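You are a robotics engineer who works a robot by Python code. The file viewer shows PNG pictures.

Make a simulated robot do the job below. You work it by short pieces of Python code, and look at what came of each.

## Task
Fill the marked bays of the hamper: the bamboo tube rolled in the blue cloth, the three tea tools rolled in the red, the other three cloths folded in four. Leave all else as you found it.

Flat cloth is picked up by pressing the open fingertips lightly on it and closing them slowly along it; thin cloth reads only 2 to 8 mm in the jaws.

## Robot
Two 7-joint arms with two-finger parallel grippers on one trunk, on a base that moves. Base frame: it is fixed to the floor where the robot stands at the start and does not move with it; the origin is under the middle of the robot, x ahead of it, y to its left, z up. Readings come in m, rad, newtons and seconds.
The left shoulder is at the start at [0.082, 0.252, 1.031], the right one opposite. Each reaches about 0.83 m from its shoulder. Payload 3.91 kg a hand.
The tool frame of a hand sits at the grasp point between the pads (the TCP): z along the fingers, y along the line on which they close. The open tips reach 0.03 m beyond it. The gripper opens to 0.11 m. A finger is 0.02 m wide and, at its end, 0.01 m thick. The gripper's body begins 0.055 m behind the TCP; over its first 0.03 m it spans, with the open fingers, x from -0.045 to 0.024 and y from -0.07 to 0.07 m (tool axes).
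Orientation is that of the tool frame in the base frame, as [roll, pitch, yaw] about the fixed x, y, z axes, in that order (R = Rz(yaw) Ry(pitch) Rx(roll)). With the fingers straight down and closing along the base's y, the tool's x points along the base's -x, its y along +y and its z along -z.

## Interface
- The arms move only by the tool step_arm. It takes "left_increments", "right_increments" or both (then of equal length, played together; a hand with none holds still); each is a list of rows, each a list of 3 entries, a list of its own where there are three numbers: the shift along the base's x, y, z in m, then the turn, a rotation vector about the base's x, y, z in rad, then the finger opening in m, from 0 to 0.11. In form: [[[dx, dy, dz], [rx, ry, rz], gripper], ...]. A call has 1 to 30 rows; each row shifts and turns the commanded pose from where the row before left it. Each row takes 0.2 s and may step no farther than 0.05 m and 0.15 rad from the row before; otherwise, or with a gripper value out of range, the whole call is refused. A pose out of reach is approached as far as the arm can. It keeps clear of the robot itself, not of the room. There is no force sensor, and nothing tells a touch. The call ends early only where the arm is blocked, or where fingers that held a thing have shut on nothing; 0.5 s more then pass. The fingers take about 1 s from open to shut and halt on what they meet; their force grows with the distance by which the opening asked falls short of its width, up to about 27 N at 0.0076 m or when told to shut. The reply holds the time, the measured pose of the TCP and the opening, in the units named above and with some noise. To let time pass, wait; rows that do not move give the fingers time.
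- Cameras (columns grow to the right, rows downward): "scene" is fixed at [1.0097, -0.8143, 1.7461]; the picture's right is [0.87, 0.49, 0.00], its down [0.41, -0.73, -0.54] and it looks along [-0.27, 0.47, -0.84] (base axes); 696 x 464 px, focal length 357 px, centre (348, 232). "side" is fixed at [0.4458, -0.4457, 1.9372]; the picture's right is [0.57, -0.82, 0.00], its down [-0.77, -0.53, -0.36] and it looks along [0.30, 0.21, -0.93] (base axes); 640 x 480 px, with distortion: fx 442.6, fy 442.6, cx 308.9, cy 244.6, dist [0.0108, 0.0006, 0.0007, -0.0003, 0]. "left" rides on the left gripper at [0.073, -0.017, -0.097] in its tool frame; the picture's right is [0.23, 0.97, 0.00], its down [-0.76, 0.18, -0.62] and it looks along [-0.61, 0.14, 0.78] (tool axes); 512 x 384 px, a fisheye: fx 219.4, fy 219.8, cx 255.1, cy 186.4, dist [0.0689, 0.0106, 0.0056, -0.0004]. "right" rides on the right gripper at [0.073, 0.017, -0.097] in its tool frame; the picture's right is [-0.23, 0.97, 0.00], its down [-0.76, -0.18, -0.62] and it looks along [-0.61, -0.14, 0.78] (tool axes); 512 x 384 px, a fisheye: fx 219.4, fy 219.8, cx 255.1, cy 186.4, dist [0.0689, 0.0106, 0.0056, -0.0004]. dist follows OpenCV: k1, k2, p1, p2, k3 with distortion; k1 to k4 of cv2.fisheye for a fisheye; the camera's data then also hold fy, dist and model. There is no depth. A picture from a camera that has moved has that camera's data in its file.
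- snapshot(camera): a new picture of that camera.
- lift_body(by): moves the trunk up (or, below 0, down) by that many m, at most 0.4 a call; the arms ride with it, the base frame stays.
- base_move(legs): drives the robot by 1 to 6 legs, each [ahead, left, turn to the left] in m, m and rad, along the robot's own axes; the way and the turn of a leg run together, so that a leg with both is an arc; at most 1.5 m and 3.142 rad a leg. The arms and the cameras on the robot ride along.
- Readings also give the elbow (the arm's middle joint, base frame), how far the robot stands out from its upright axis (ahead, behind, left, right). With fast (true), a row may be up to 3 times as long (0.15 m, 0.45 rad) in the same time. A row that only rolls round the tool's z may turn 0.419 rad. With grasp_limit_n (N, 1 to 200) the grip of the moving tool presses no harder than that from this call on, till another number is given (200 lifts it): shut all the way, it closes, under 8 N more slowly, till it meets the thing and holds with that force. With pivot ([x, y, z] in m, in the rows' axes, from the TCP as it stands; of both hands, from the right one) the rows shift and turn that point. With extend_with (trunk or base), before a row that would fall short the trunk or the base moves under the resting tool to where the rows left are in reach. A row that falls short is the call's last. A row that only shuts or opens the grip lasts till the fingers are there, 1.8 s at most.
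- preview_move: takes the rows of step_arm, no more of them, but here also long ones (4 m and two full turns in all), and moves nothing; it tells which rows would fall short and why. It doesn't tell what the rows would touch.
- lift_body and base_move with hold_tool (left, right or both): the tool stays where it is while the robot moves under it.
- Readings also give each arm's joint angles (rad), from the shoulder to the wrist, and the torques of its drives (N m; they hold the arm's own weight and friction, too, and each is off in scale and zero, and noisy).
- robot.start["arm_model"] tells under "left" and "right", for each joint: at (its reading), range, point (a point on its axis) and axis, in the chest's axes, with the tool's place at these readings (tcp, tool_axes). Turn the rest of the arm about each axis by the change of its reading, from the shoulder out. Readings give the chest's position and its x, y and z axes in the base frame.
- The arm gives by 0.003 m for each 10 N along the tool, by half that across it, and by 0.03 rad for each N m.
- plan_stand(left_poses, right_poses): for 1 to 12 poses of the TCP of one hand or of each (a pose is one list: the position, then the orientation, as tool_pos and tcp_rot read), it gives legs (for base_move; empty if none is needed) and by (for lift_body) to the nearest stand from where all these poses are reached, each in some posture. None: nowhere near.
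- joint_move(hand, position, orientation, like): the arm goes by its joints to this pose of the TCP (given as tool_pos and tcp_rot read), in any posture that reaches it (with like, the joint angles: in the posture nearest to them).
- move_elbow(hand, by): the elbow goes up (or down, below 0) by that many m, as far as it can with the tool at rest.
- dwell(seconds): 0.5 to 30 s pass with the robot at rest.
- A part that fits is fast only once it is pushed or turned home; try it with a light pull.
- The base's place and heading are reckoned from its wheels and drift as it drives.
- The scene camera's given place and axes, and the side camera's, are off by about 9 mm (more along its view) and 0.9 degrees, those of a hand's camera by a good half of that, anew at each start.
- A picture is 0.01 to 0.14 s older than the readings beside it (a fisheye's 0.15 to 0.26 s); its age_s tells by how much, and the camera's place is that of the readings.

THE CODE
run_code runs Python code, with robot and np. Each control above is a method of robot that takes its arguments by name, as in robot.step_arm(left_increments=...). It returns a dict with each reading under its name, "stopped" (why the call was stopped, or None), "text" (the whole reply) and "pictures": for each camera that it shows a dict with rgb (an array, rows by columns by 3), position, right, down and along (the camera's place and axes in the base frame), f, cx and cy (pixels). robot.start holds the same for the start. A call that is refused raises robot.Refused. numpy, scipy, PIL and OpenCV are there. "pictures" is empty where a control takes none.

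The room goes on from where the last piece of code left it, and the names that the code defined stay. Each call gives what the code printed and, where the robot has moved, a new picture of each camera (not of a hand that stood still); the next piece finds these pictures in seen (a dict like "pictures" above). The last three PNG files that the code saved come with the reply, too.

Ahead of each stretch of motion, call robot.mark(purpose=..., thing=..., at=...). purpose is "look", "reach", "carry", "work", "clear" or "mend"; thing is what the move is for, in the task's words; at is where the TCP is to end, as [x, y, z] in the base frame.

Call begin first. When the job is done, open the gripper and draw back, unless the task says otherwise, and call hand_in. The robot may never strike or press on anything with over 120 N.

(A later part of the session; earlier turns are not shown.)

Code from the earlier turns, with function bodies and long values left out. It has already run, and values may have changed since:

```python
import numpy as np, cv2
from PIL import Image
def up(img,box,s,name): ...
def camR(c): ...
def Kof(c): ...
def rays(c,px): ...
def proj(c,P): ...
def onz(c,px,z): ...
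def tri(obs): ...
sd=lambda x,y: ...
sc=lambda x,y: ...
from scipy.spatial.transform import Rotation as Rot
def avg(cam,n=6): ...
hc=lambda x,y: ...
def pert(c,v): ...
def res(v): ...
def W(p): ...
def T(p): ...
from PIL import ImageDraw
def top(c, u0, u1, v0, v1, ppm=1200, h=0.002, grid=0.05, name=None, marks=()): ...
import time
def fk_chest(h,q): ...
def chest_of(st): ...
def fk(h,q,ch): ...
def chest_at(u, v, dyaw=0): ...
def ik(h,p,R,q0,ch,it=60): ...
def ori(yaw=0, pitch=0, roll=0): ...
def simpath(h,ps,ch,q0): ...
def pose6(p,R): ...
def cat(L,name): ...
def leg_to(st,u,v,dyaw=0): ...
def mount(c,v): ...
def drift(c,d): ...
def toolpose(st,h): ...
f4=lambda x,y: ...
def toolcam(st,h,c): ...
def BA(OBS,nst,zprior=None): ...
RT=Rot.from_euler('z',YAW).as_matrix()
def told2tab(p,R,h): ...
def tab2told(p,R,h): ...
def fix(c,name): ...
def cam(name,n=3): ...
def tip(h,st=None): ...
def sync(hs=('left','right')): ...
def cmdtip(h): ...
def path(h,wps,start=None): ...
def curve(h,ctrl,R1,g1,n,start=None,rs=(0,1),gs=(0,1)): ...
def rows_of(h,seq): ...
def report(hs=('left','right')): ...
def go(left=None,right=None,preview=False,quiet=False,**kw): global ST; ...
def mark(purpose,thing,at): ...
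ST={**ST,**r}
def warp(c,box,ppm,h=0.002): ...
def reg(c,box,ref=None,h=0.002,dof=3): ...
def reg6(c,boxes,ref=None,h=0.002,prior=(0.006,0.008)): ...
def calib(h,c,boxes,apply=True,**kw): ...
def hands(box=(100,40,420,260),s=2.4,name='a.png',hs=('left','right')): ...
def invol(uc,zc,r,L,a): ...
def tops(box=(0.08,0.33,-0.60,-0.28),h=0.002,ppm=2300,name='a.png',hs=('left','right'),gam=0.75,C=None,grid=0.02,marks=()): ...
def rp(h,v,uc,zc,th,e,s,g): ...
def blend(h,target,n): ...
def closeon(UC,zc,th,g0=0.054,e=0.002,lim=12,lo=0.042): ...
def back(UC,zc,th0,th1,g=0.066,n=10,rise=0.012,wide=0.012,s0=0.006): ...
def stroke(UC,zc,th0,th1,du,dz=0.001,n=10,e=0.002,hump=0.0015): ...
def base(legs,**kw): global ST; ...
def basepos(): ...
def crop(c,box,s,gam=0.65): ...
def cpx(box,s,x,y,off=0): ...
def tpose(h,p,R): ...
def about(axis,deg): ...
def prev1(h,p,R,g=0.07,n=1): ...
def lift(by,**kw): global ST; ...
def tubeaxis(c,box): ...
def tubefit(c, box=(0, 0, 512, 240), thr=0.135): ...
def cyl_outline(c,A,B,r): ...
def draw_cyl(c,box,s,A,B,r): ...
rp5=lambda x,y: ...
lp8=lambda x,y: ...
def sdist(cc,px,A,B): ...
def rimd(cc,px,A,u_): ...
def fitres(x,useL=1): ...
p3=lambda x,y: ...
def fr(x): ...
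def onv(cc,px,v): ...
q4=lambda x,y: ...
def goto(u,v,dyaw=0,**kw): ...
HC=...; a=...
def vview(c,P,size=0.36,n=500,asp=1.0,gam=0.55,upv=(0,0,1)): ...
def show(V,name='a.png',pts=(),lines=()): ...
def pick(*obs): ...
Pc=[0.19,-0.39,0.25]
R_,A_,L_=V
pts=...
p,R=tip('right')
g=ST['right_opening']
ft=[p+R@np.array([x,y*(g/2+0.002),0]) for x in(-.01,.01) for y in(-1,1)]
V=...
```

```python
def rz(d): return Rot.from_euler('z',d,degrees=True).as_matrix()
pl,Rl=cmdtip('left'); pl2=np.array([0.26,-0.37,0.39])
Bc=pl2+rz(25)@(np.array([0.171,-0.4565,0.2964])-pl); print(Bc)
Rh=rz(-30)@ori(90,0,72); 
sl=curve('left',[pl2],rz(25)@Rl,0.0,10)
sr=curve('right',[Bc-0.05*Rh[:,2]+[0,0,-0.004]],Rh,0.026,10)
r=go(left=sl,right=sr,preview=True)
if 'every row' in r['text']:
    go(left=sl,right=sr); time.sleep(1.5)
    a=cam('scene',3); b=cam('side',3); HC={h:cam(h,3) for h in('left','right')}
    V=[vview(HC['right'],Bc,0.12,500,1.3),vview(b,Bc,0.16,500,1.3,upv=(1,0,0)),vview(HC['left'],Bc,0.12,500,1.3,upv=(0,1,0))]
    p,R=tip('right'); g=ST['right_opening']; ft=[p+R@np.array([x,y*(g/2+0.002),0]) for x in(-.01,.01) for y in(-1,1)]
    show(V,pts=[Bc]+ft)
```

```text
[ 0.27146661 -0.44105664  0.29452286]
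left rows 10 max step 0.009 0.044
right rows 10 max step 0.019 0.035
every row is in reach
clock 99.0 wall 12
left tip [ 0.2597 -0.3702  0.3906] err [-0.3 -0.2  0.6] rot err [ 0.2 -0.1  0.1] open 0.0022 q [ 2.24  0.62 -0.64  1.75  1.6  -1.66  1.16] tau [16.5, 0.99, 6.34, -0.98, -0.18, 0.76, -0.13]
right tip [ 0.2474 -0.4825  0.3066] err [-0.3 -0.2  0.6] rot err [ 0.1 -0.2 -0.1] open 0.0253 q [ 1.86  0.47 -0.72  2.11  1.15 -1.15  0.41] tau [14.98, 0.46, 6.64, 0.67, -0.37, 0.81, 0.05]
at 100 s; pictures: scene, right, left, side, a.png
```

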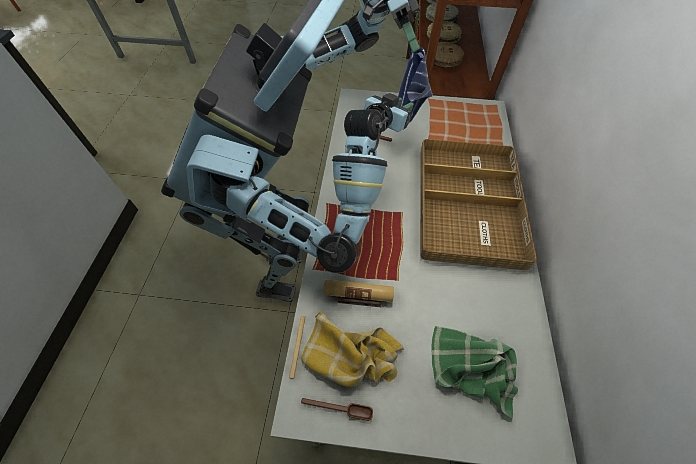

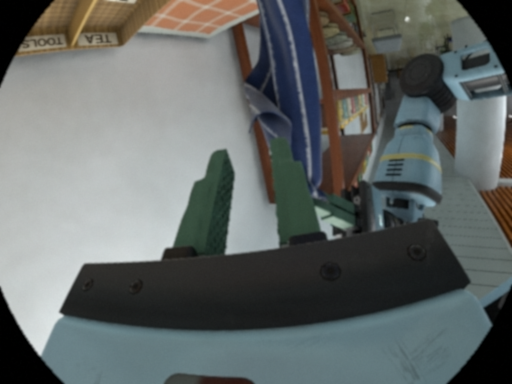

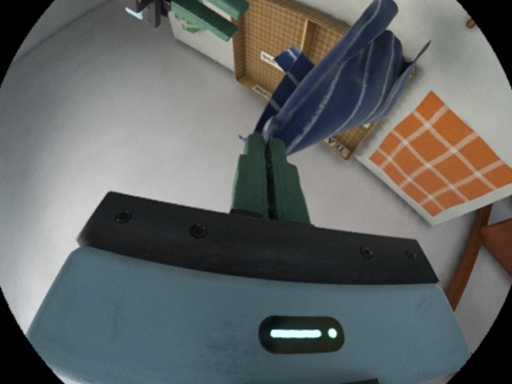

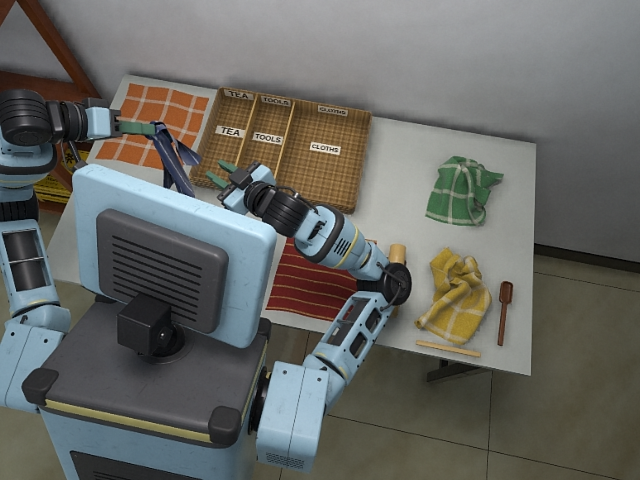

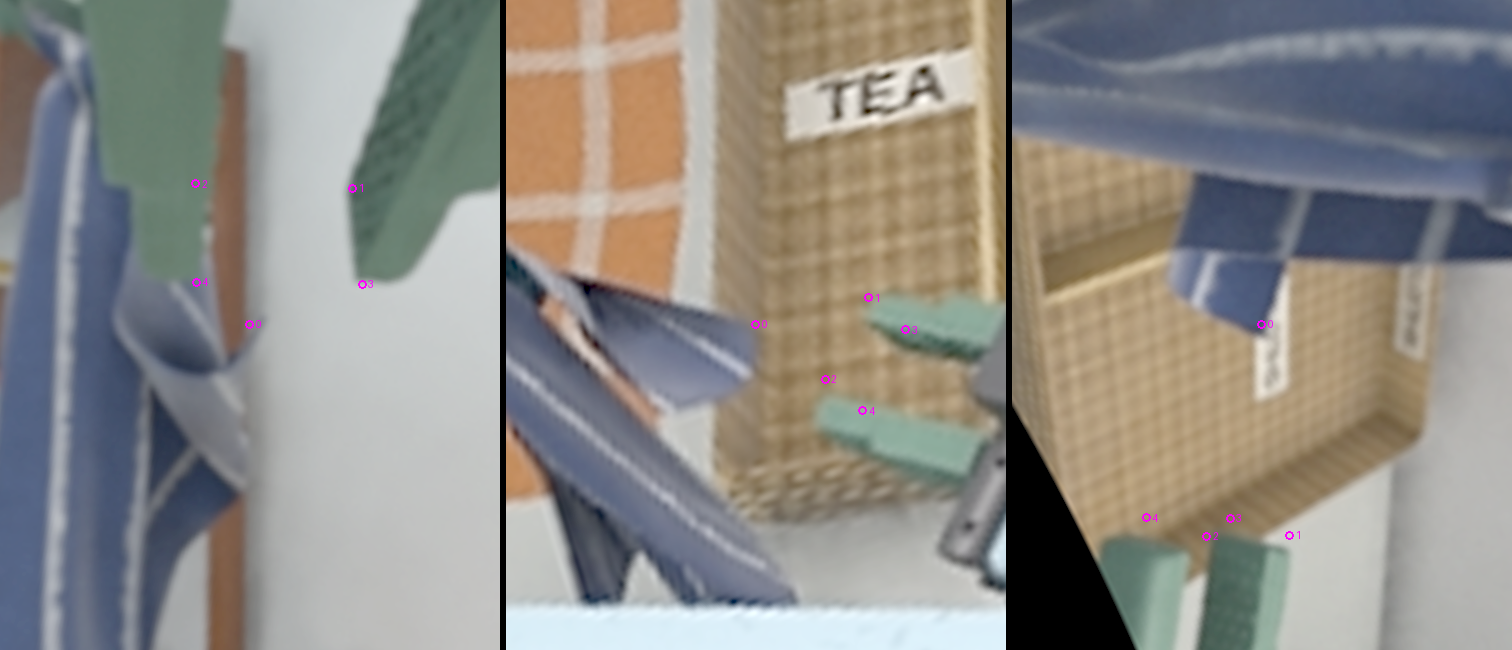

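```python
R_,B_,L_=V
f_=pick((B_,817,412),(L_,1145,545)); print('near tip model',((ft[1]+ft[3])/2).round(4))
B1=pick((R_,265,318),(B_,757+6,335-16),(L_,1262+12,337-18))
lo=pick((R_,200,372),(L_,1172+12,275-18))
tgt=B1+0.02*Rh[:,2]+np.array([0,0,-0.007])
print(tgt)
sr=path('right',[(tgt-0.035*Rh[:,2],None,None,2),(tgt,None,None,3)])
go(right=sr)
b=cam('side',3); HC={h:cam(h,3) for h in('left','right')}
V=[vview(HC['right'],Bc,0.12,500,1.3),vview(b,Bc,0.16,500,1.3,upv=(1,0,0)),vview(HC['left'],Bc,0.12,500,1.3,upv=(0,1,0))]; show(V)
```

```text
[ 0.2245 -0.4693  0.3133] [0.0023 0.0023]
near tip model [ 0.2347 -0.4751  0.3066]
[ 0.2745 -0.4424  0.2949] [0.0014 0.0019 0.0017]
[ 0.2633 -0.4271  0.2809] [0.0036 0.0036]
[ 0.28405483 -0.42590737  0.28167004]
clock 101.9 wall 5
right tip [ 0.2841 -0.4261  0.2819] err [ 0.1 -0.2  0.3] rot err [ 0.1 -0.2 -0. ] open 0.0253 q [ 1.86  0.34 -0.84  1.94  1.03 -1.07  0.37] tau [16.79, -0.09, 7.47, 1.62, -0.29, 0.76, 0.06]
at 104 s; pictures: scene, right, side, a.png
```

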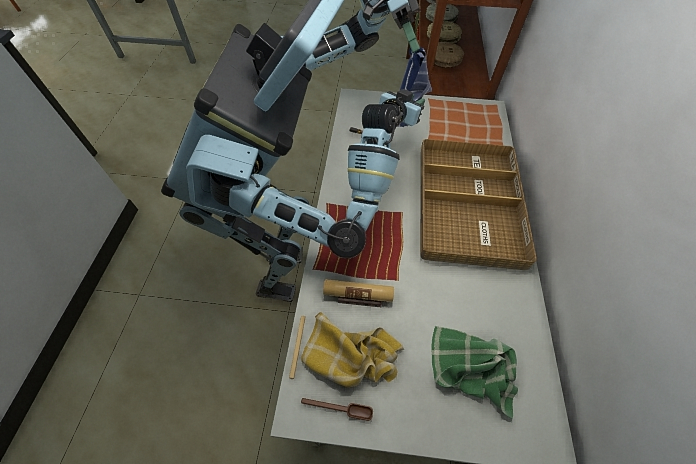

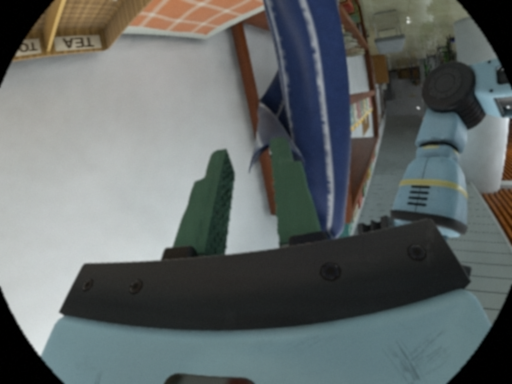

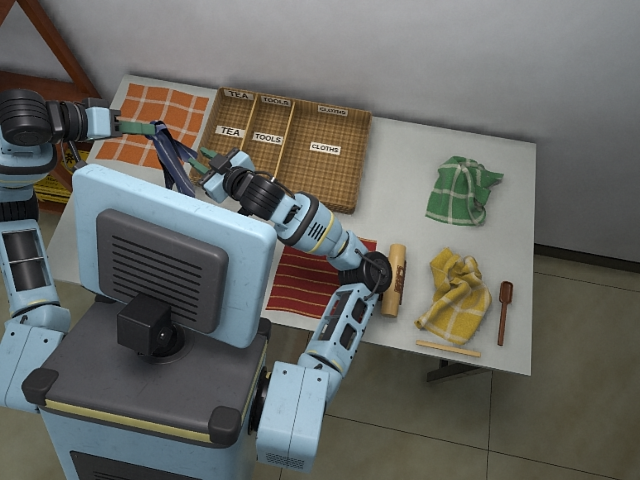

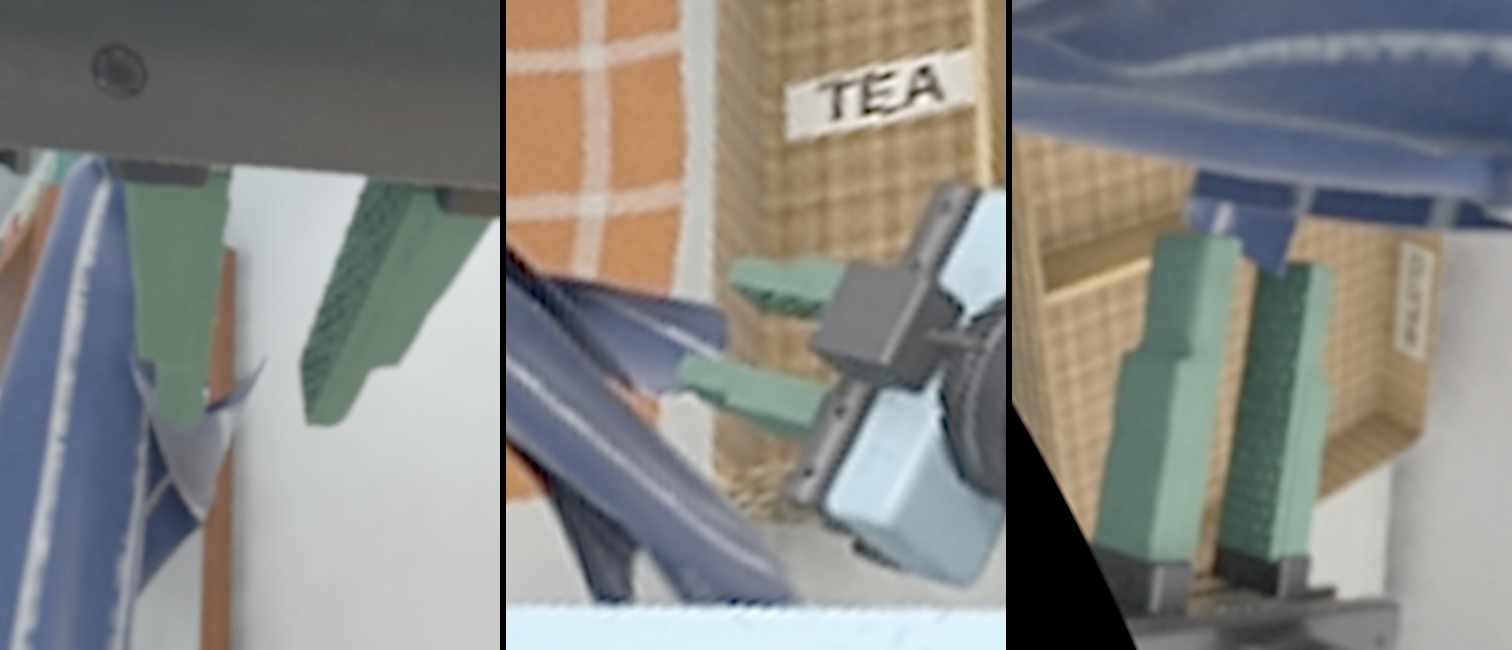

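```python
tg2=tgt+[0,0,0.009]
go(right=path('right',[(tgt-0.022*Rh[:,2]+[0,0,0.003],None,None,2),(tg2-0.024*Rh[:,2],None,None,1),(tg2+0.003*Rh[:,2],None,None,3)]))
b=cam('side',3); HC={h:cam(h,3) for h in('left','right')}
V=[vview(HC['right'],Bc,0.12,500,1.3),vview(b,Bc,0.16,500,1.3,upv=(1,0,0)),vview(HC['left'],Bc,0.12,500,1.3,upv=(0,1,0))]; show(V)
```

```text
clock 105.2 wall 5
right tip [ 0.2851 -0.4233  0.2901] err [-0.4  0.1  0.4] rot err [ 0.2 -0.1 -0. ] open 0.0253 q [ 1.88  0.32 -0.83  1.92  1.04 -1.08  0.37] tau [16.13, -0.12, 7.28, 1.65, -0.36, 0.93, 0.0]
at 106 s; pictures: scene, right, side, a.png
```

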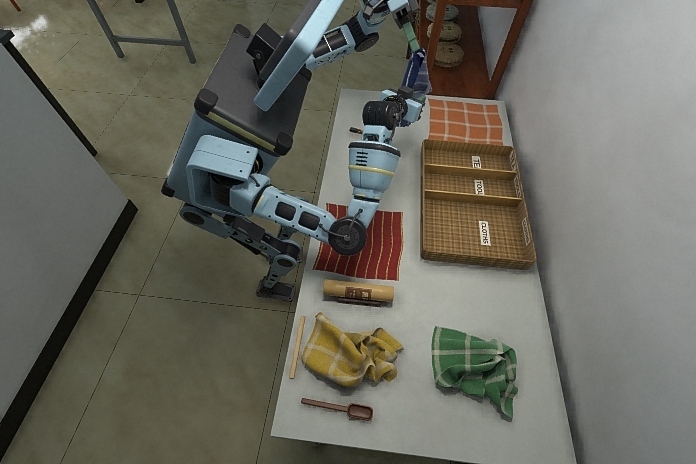

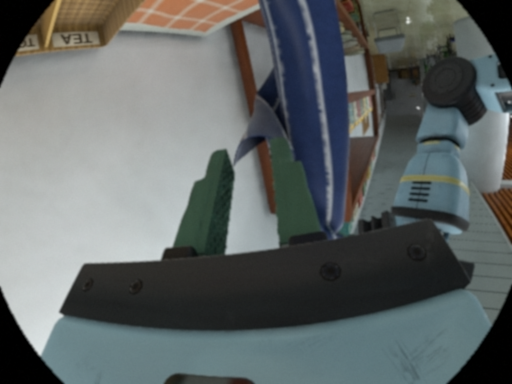

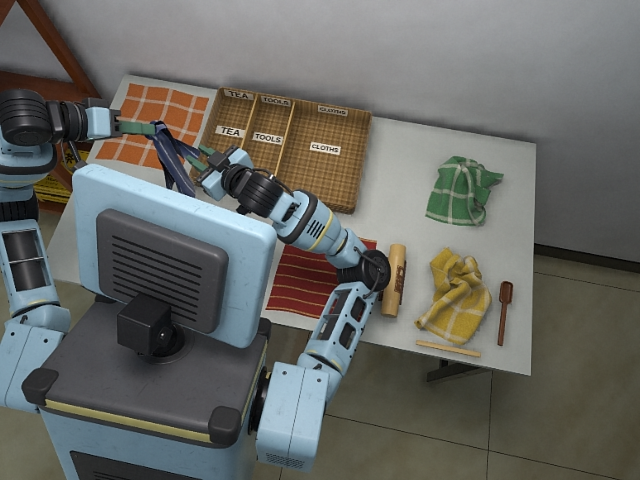

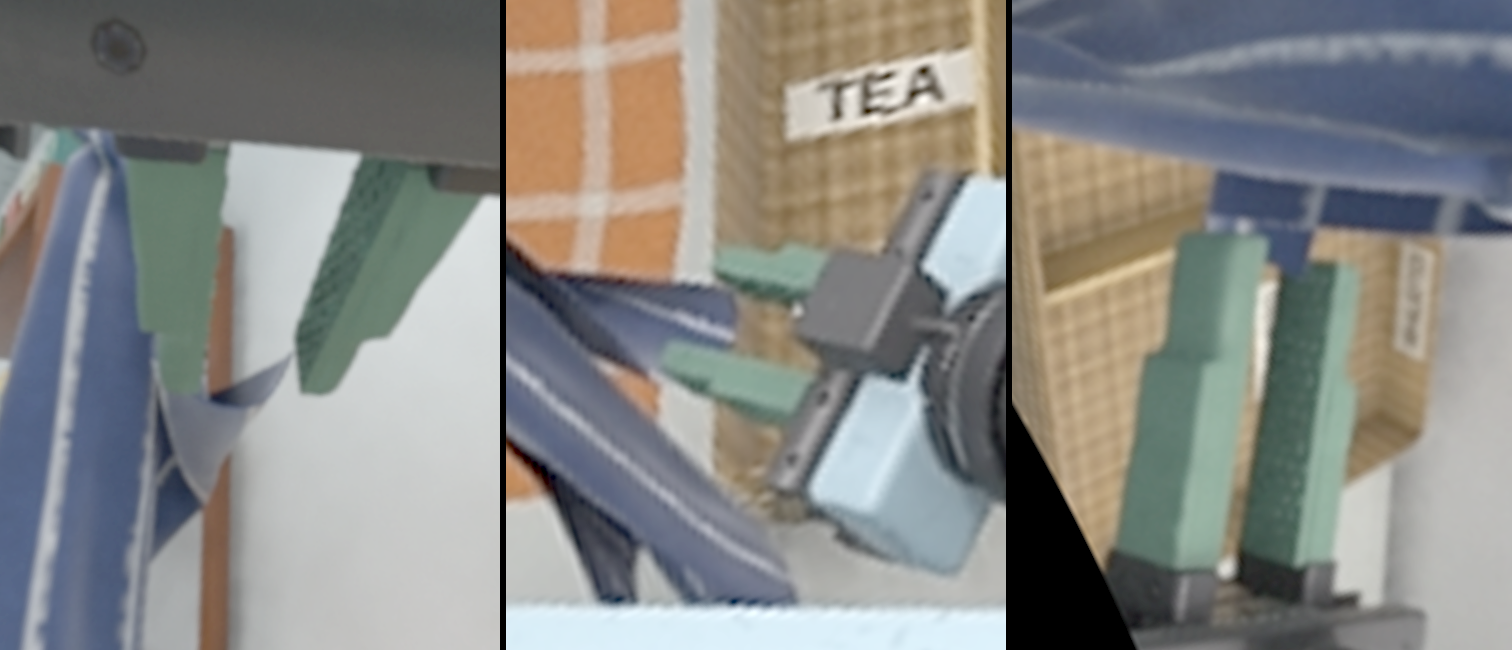

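```python
z_=Rh[:,2]; tg3=tg2+0.004*z_
go(right=path('right',[(tg2-0.016*z_+[0,0,0.005],None,0.032,1),(tg2-0.018*z_+[0,0,0.016],None,None,1),(tg3+[0,0,0.016],None,None,2),(tg3+[0,0,0.001],None,None,2)]))
b=cam('side',3); HC={h:cam(h,3) for h in('left','right')}
V=[vview(HC['right'],Bc,0.12,500,1.3),vview(b,Bc,0.16,500,1.3,upv=(1,0,0)),vview(HC['left'],Bc,0.12,500,1.3,upv=(0,1,0))]; show(V)
```

```text
clock 107.5 wall 5
right tip [ 0.2859 -0.4232  0.2906] err [-0.  -0.5  0.2] rot err [ 0.2 -0.1 -0. ] open 0.0321 q [ 1.88  0.32 -0.83  1.92  1.04 -1.08  0.37] tau [16.64, -0.05, 7.39, 1.66, -0.28, 0.87, 0.0]
at 108 s; pictures: scene, right, side, a.png
```

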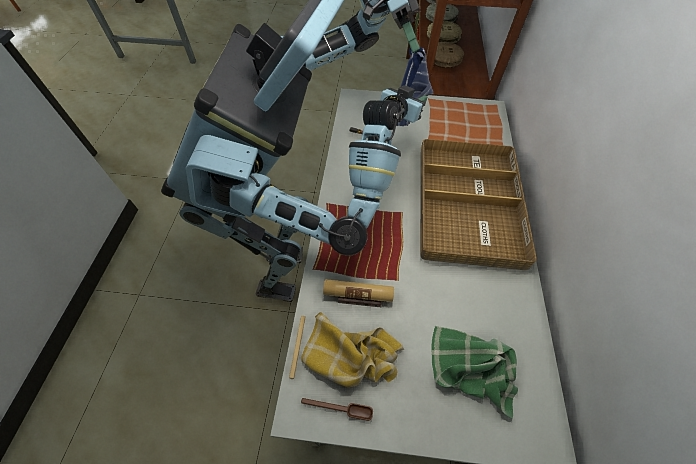

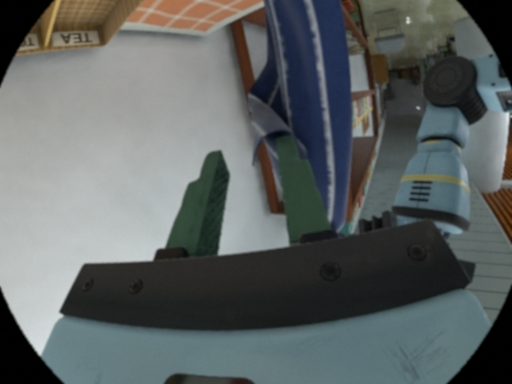

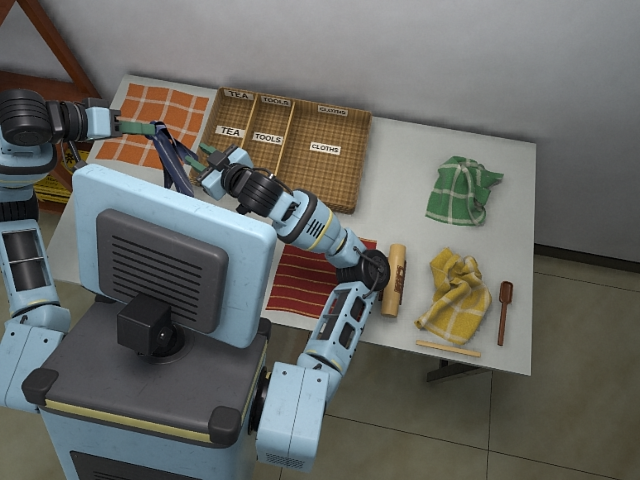

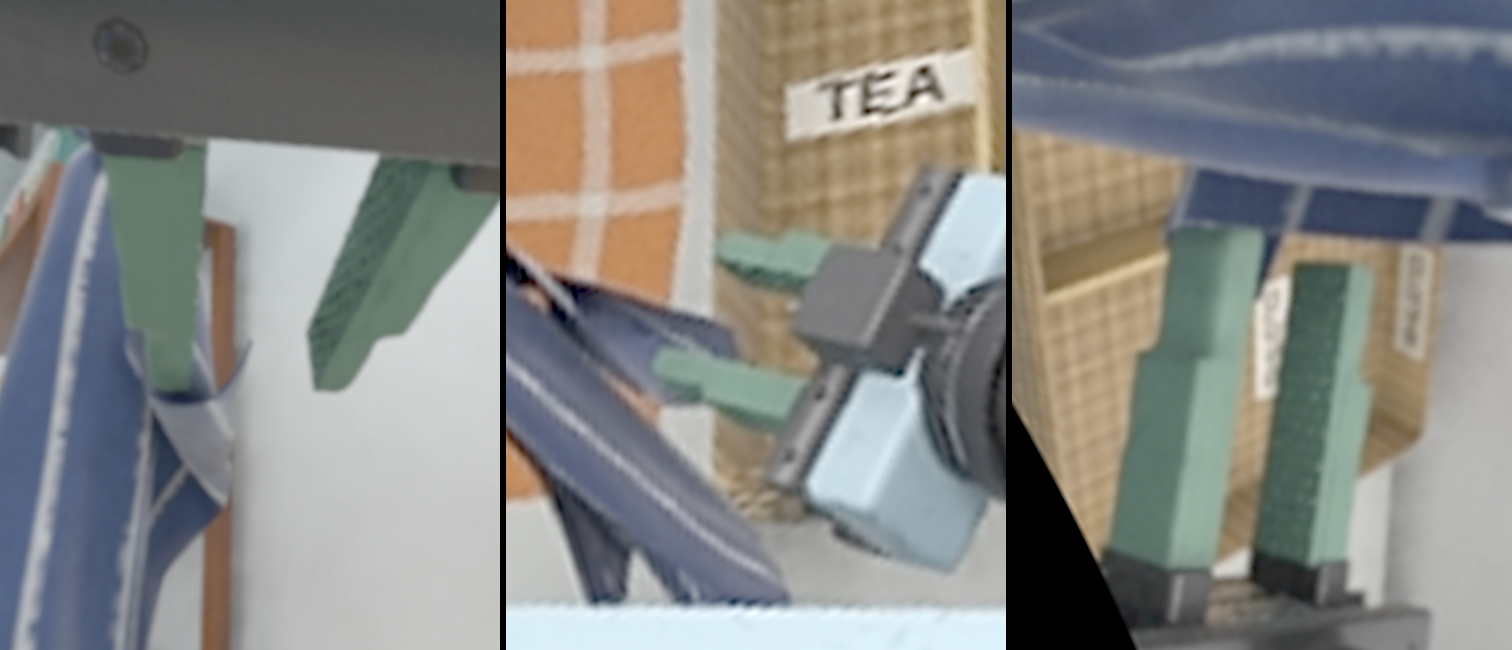

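```python
p,R=cmdtip('right'); p1=p+0.010*z_+[0,0,-0.001]
go(right=path('right',[(p1,None,None,2),(p1+0.013*R[:,1],None,0.0,5),(None,None,None,2)]),grasp_limit_n=200)
b=cam('side',3); HC={h:cam(h,3) for h in('left','right')}
V=[vview(HC['right'],Bc,0.12,500,1.3),vview(b,Bc,0.16,500,1.3,upv=(1,0,0)),vview(HC['left'],Bc,0.12,500,1.3,upv=(0,1,0))]; show(V)
```

```text
clock 109.8 wall 5
right tip [ 0.2794 -0.4081  0.2868] err [-0.  -0.3  0.4] rot err [ 0.3 -0.2 -0. ] open 0.0018 q [ 1.87  0.28 -0.85  1.92  1.   -1.09  0.4 ] tau [16.65, -0.47, 7.4, 1.19, -0.19, 0.85, -0.04]
at 110 s; pictures: scene, right, side, a.png
```

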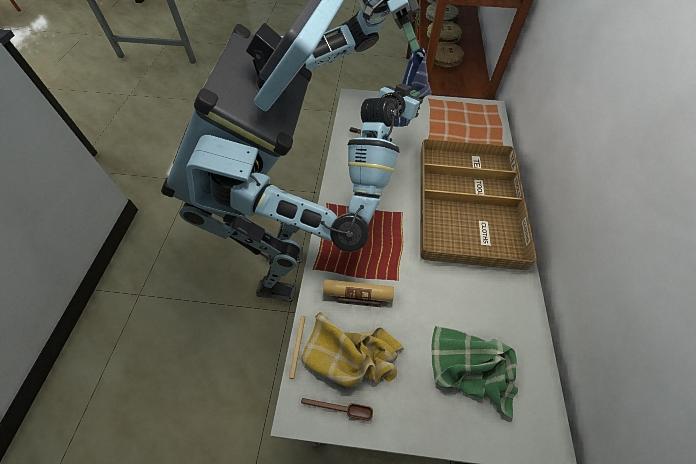

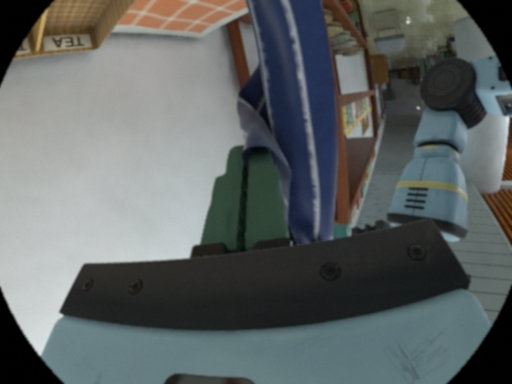

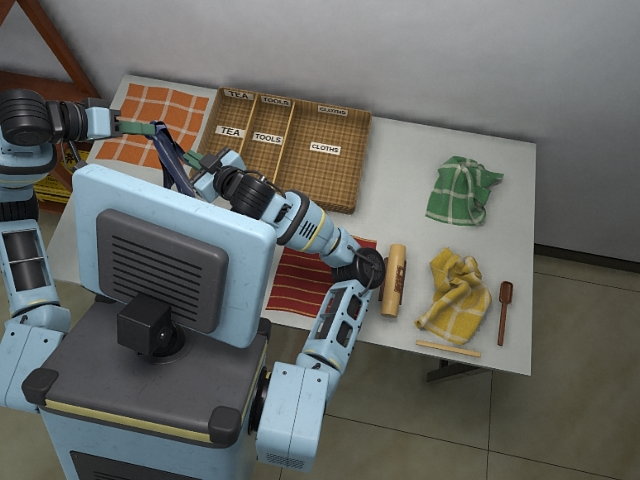

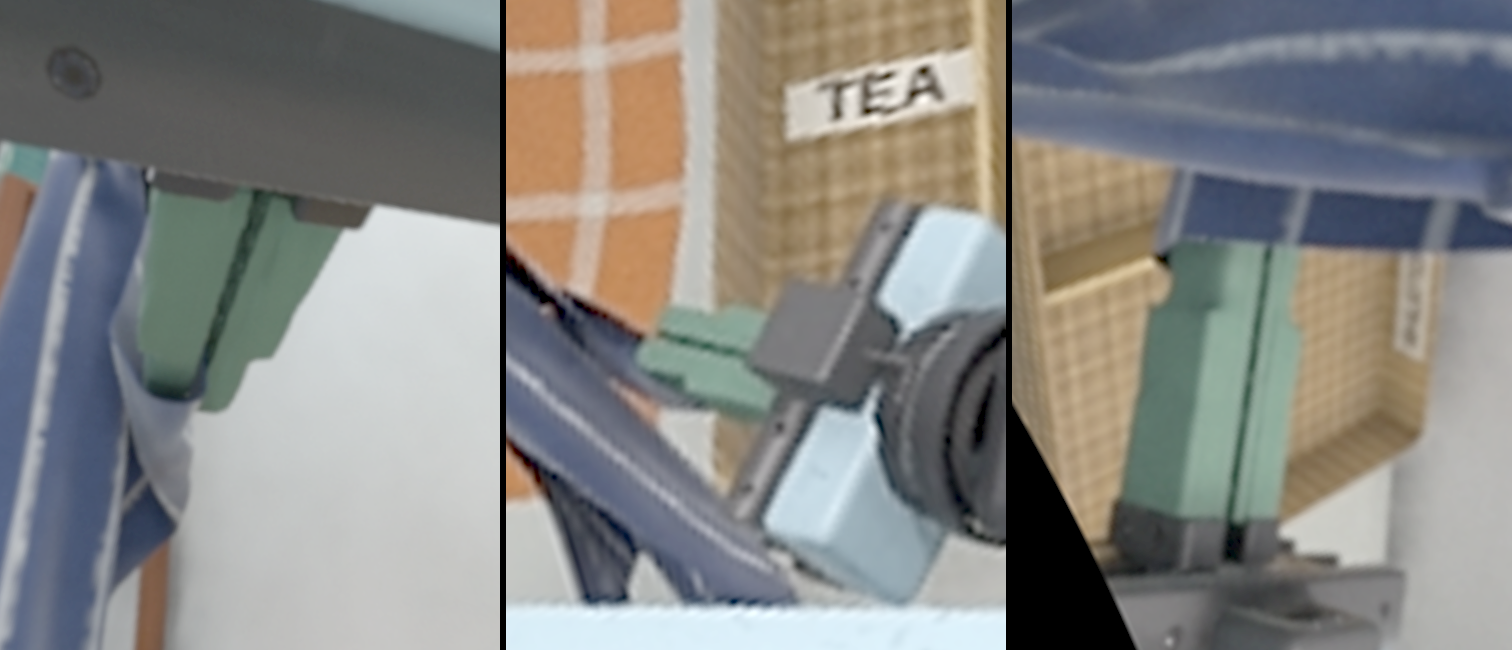

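```python
Rr=rz(-10)@ori(90,0,55)
go(right=curve('right',[[0.275,-0.47,0.28],[0.245,-0.505,0.35]],Rr,0.0,7))
a=cam('scene',3); b=cam('side',3); HC={h:cam(h,3) for h in('left','right')}
Pc=[0.25,-0.44,0.27]
V=[vview(HC['right'],Pc,0.25,500,1.4),vview(b,Pc,0.3,500,1.4,upv=(1,0,0)),vview(HC['left'],Pc,0.3,500,1.4,upv=(0,1,0))]; show(V)
```

```text
clock 111.7 wall 7
right tip [ 0.2441 -0.5036  0.3523] err [-0.9  1.4  2.3] rot err [ 0.4  0.  -0.2] open 0.0018 q [ 2.13  0.4  -0.7   1.67  1.73 -1.46 -0.07] tau [15.91, 1.97, 6.65, 0.27, 0.37, -0.82, -0.12]
at 114 s; pictures: scene, right, left, side, a.png
```

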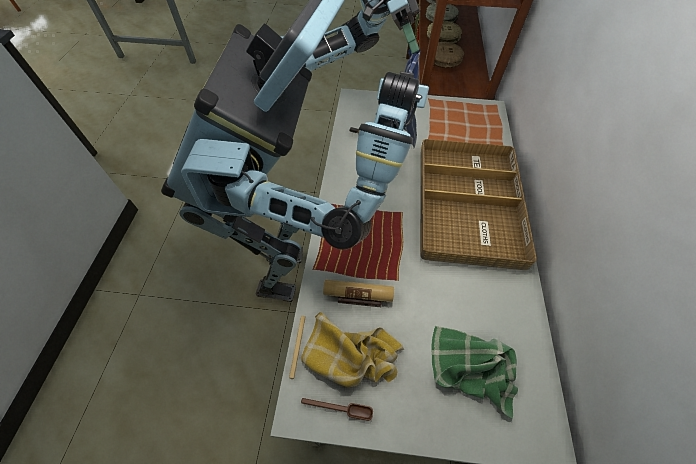

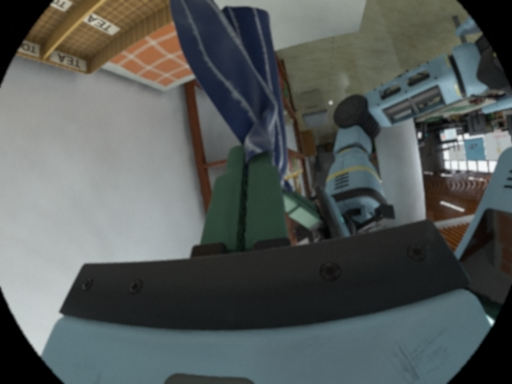

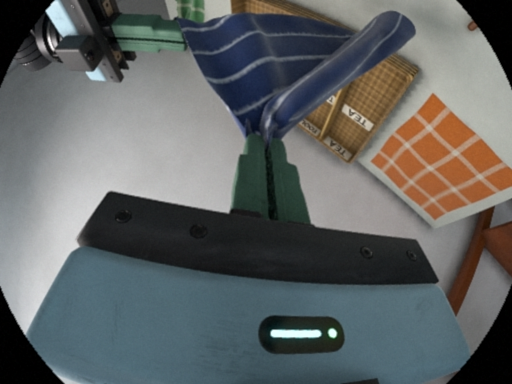

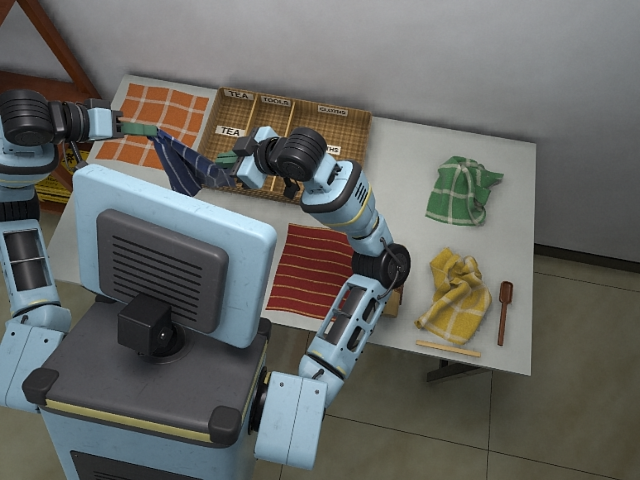

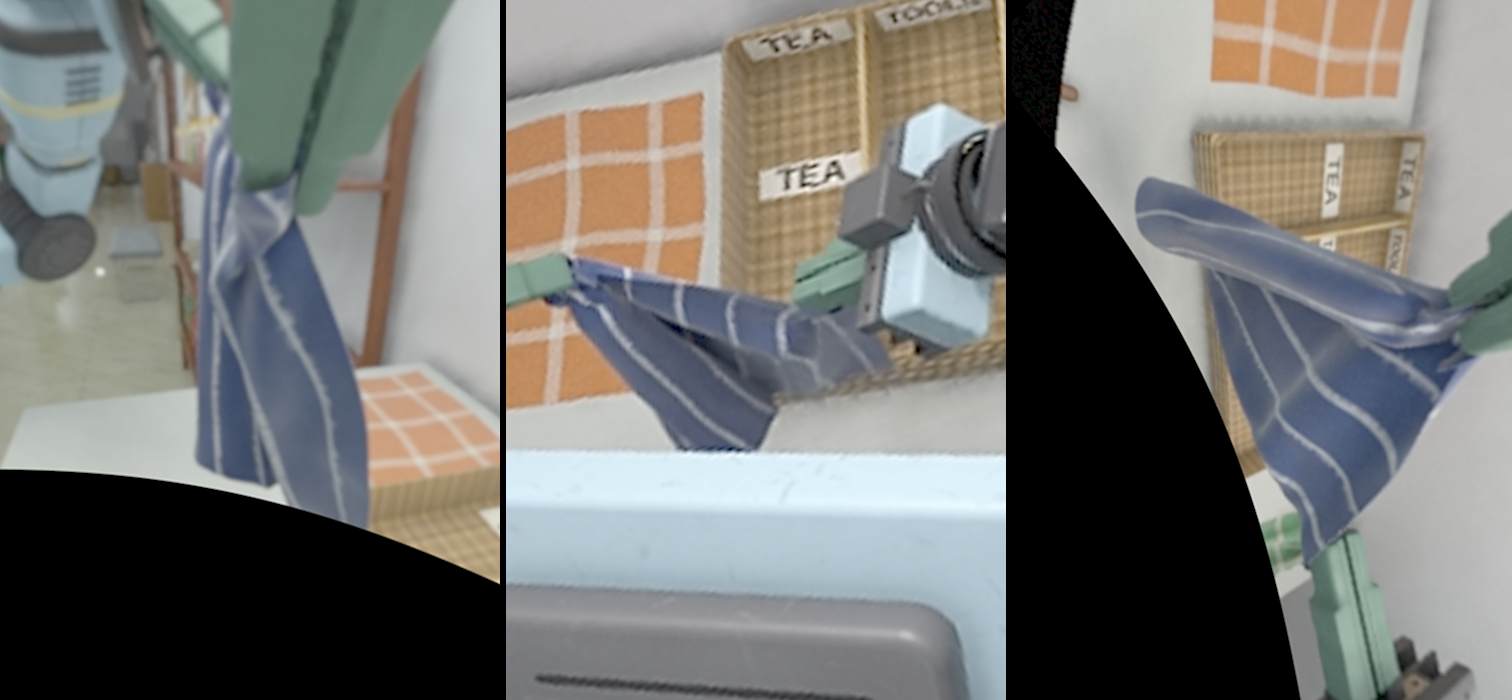

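```python
pl,Rl=cmdtip('left')
sr=path('right',[([0.243,-0.49,0.365],None,None,1)]); sr+=[sr[-1]]*1; sr+=curve('right',[[0.22,-0.50,0.45]],Rr,0.0,10,start=sr[-1])
sl=path('left',[(None,None,None,1),(None,None,0.04,1),(pl-0.025*Rl[:,2],None,None,1)])
Rlh=rz(15)@ori(-90,0,-72)
sl+=curve('left',[[0.2,-0.28,0.38],[0.18,-0.34,0.21]],Rlh,0.04,12,start=sl[-1])
r=go(left=sl,right=sr,preview=True)
if 'every row' in r['text']:
    go(left=sl,right=sr); time.sleep(1.5)
    a=cam('scene',3); b=cam('side',3); HC={h:cam(h,3) for h in('left','right')}
    Pc=[0.22,-0.49,0.24]
    V=[vview(HC['left'],Pc,0.25,500,1.6),vview(b,Pc,0.25,500,1.6,upv=(1,0,0)),vview(a,Pc,0.25,500,1.6)]; show(V)
```

```text
left rows 15 max step 0.026 0.100
right rows 15 max step 0.021 0.000
every row is in reach
clock 117.8 wall 12
left tip [ 0.1799 -0.3404  0.2107] err [-0.1 -0.4  0.7] rot err [ 0.  -0.2  0.2] open 0.0403 q [ 1.15  0.83 -0.06  2.23  1.85 -1.23 -0.36] tau [11.63, 7.94, 5.92, 1.33, 0.2, 0.86, -0.17]
right tip [ 0.2194 -0.5007  0.4506] err [-0.6 -0.7  0.6] rot err [ 0.   0.1 -0.2] open 0.0018 q [ 2.36  0.31 -0.66  1.48  1.79 -1.58 -0.02] tau [16.21, 0.03, 5.5, 0.09, 0.04, 0.81, 0.0]
at 122 s; pictures: scene, right, left, side, a.png
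```

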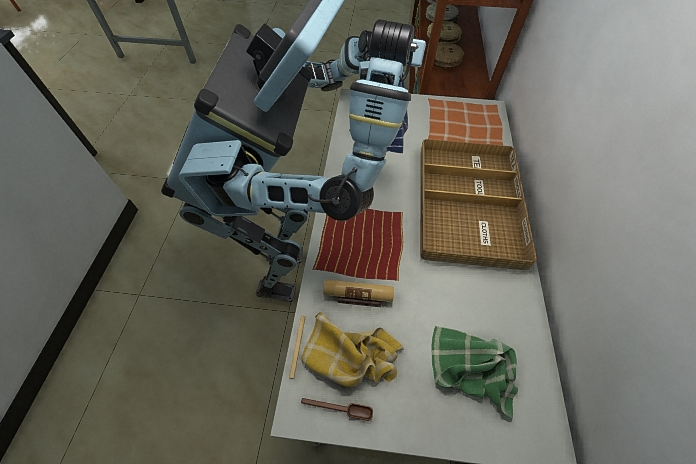

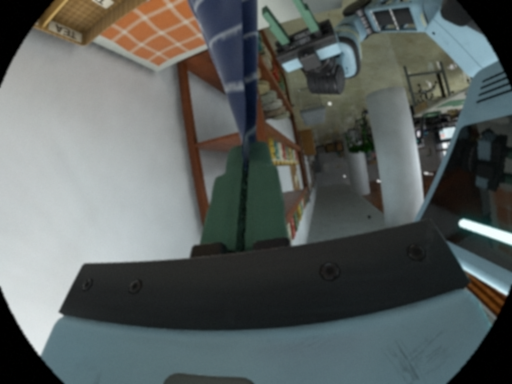

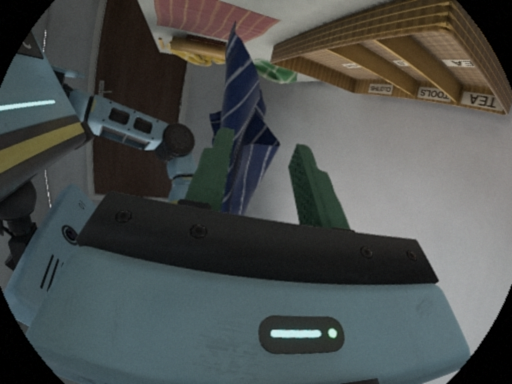

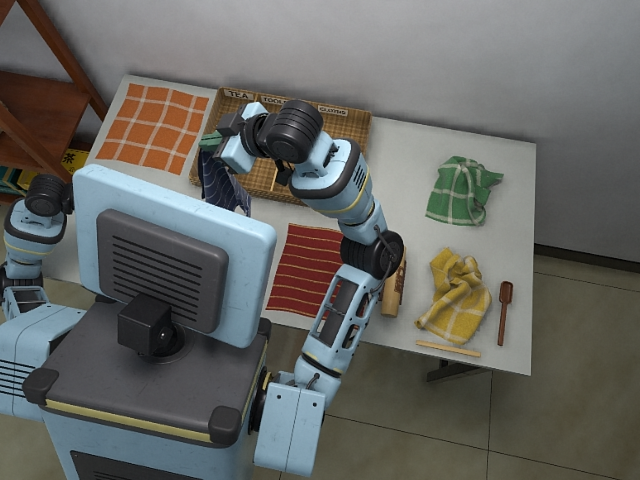

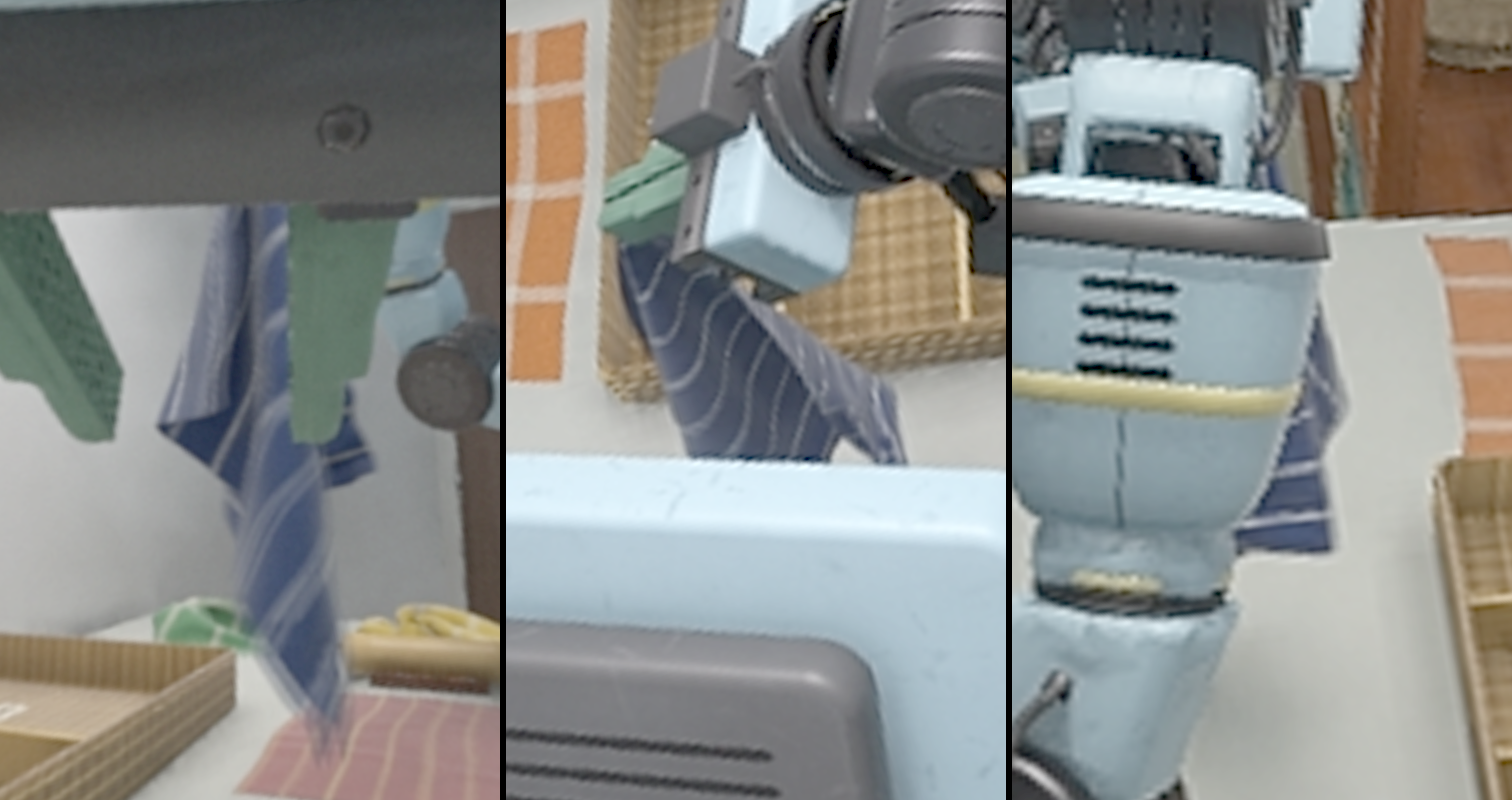

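```python
time.sleep(2.5)
a=cam('scene',2); b=cam('side',2); HC={h:cam(h,2) for h in('left','right')}
Pc=[0.22,-0.52,0.21]
V=[vview(HC['left'],Pc,0.18,500,1.5),vview(b,Pc,0.18,500,1.5,upv=(1,0,0)),vview(a,Pc,0.18,500,1.5)]; show(V)
crop(HC['right'],(150,0,350,180),4,0.55).save('b.png')
```

```text
at 122 s; pictures: a.png, b.png
```

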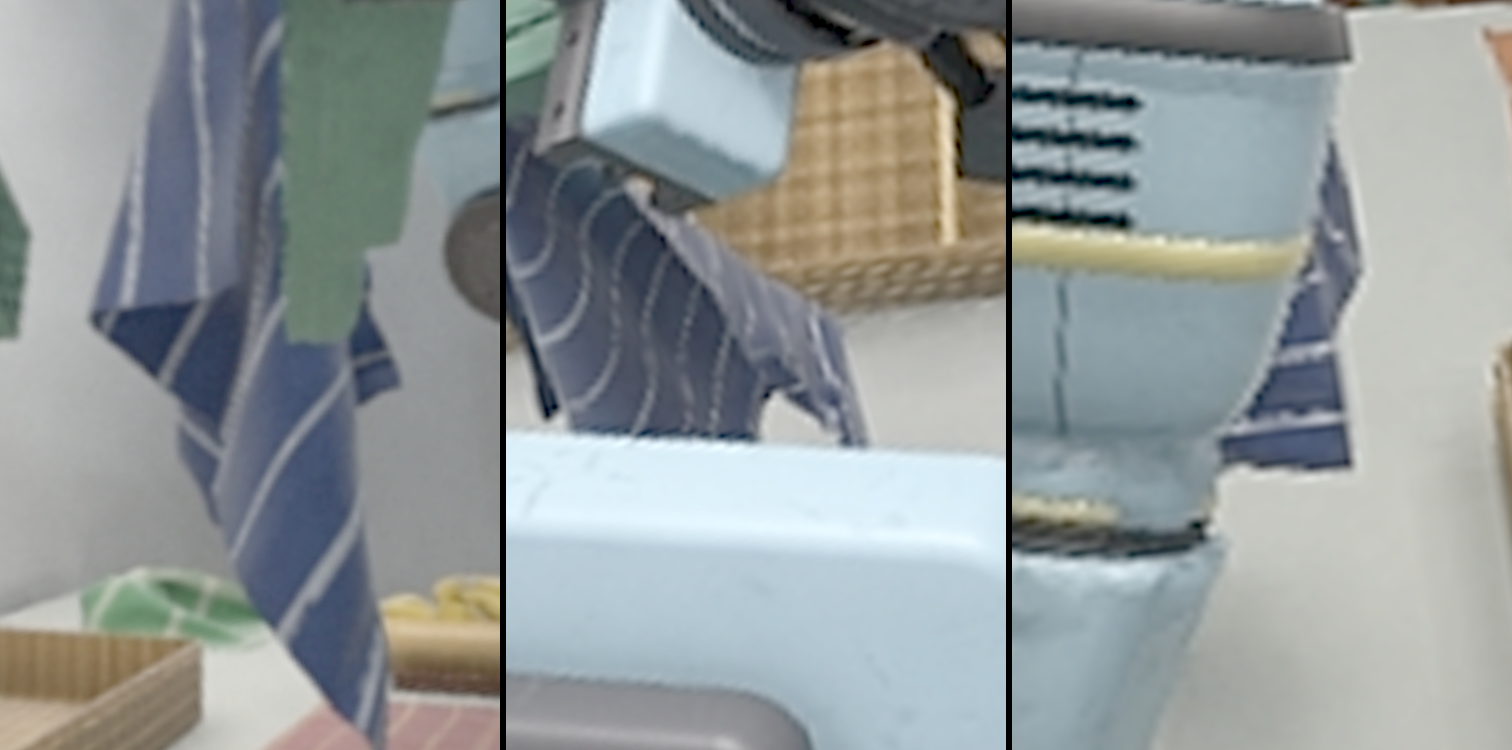

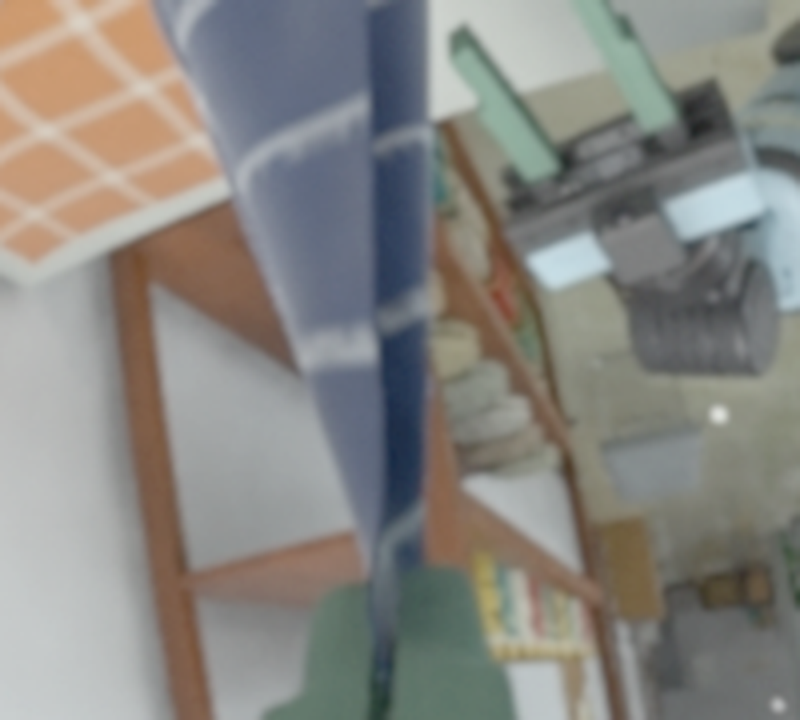

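```python
L_,B_,A_=V
pts=[pick((L_,240,285),(B_,548,418)),pick((L_,92,320),(A_,1360,272)),pick((L_,401,385),(A_,1215,465)),pick((L_,218,525),(A_,1352,467))]
def atdist(v,x,y,P,d):
    r=rays(v,[(x-v['x0'],y)])[0]@RT; o=T(v['position']); ts=np.linspace(0.05,0.6,2000); Q=o+np.outer(ts,r); e=np.abs(np.linalg.norm(Q-P,axis=1)-d); 
    return Q
print(tip('right')[0],[np.linalg.norm(p-tip('right')[0]).round(3) for p in pts])
V=[vview(HC['left'],Pc,0.18,500,1.5),vview(b,[0.22,-0.49,0.25],0.18,500,1.5,upv=(1,0,0),gam=0.45),vview(a,Pc,0.18,500,1.5)]; show(V,pts=pts)
```

```text
[ 0.2018 -0.4491  0.23  ] [0.001 0.001]
[ 0.26   -0.4791  0.2245] [0.0024 0.0024]
[ 0.1872 -0.5729  0.2116] [0.0143 0.0143]
[ 0.2439 -0.5243  0.1595] [0.0108 0.0108]
[ 0.21941319 -0.50069697  0.45059188] [np.float64(0.227), np.float64(0.231), np.float64(0.252), np.float64(0.293)]
at 122 s; pictures: a.png
```

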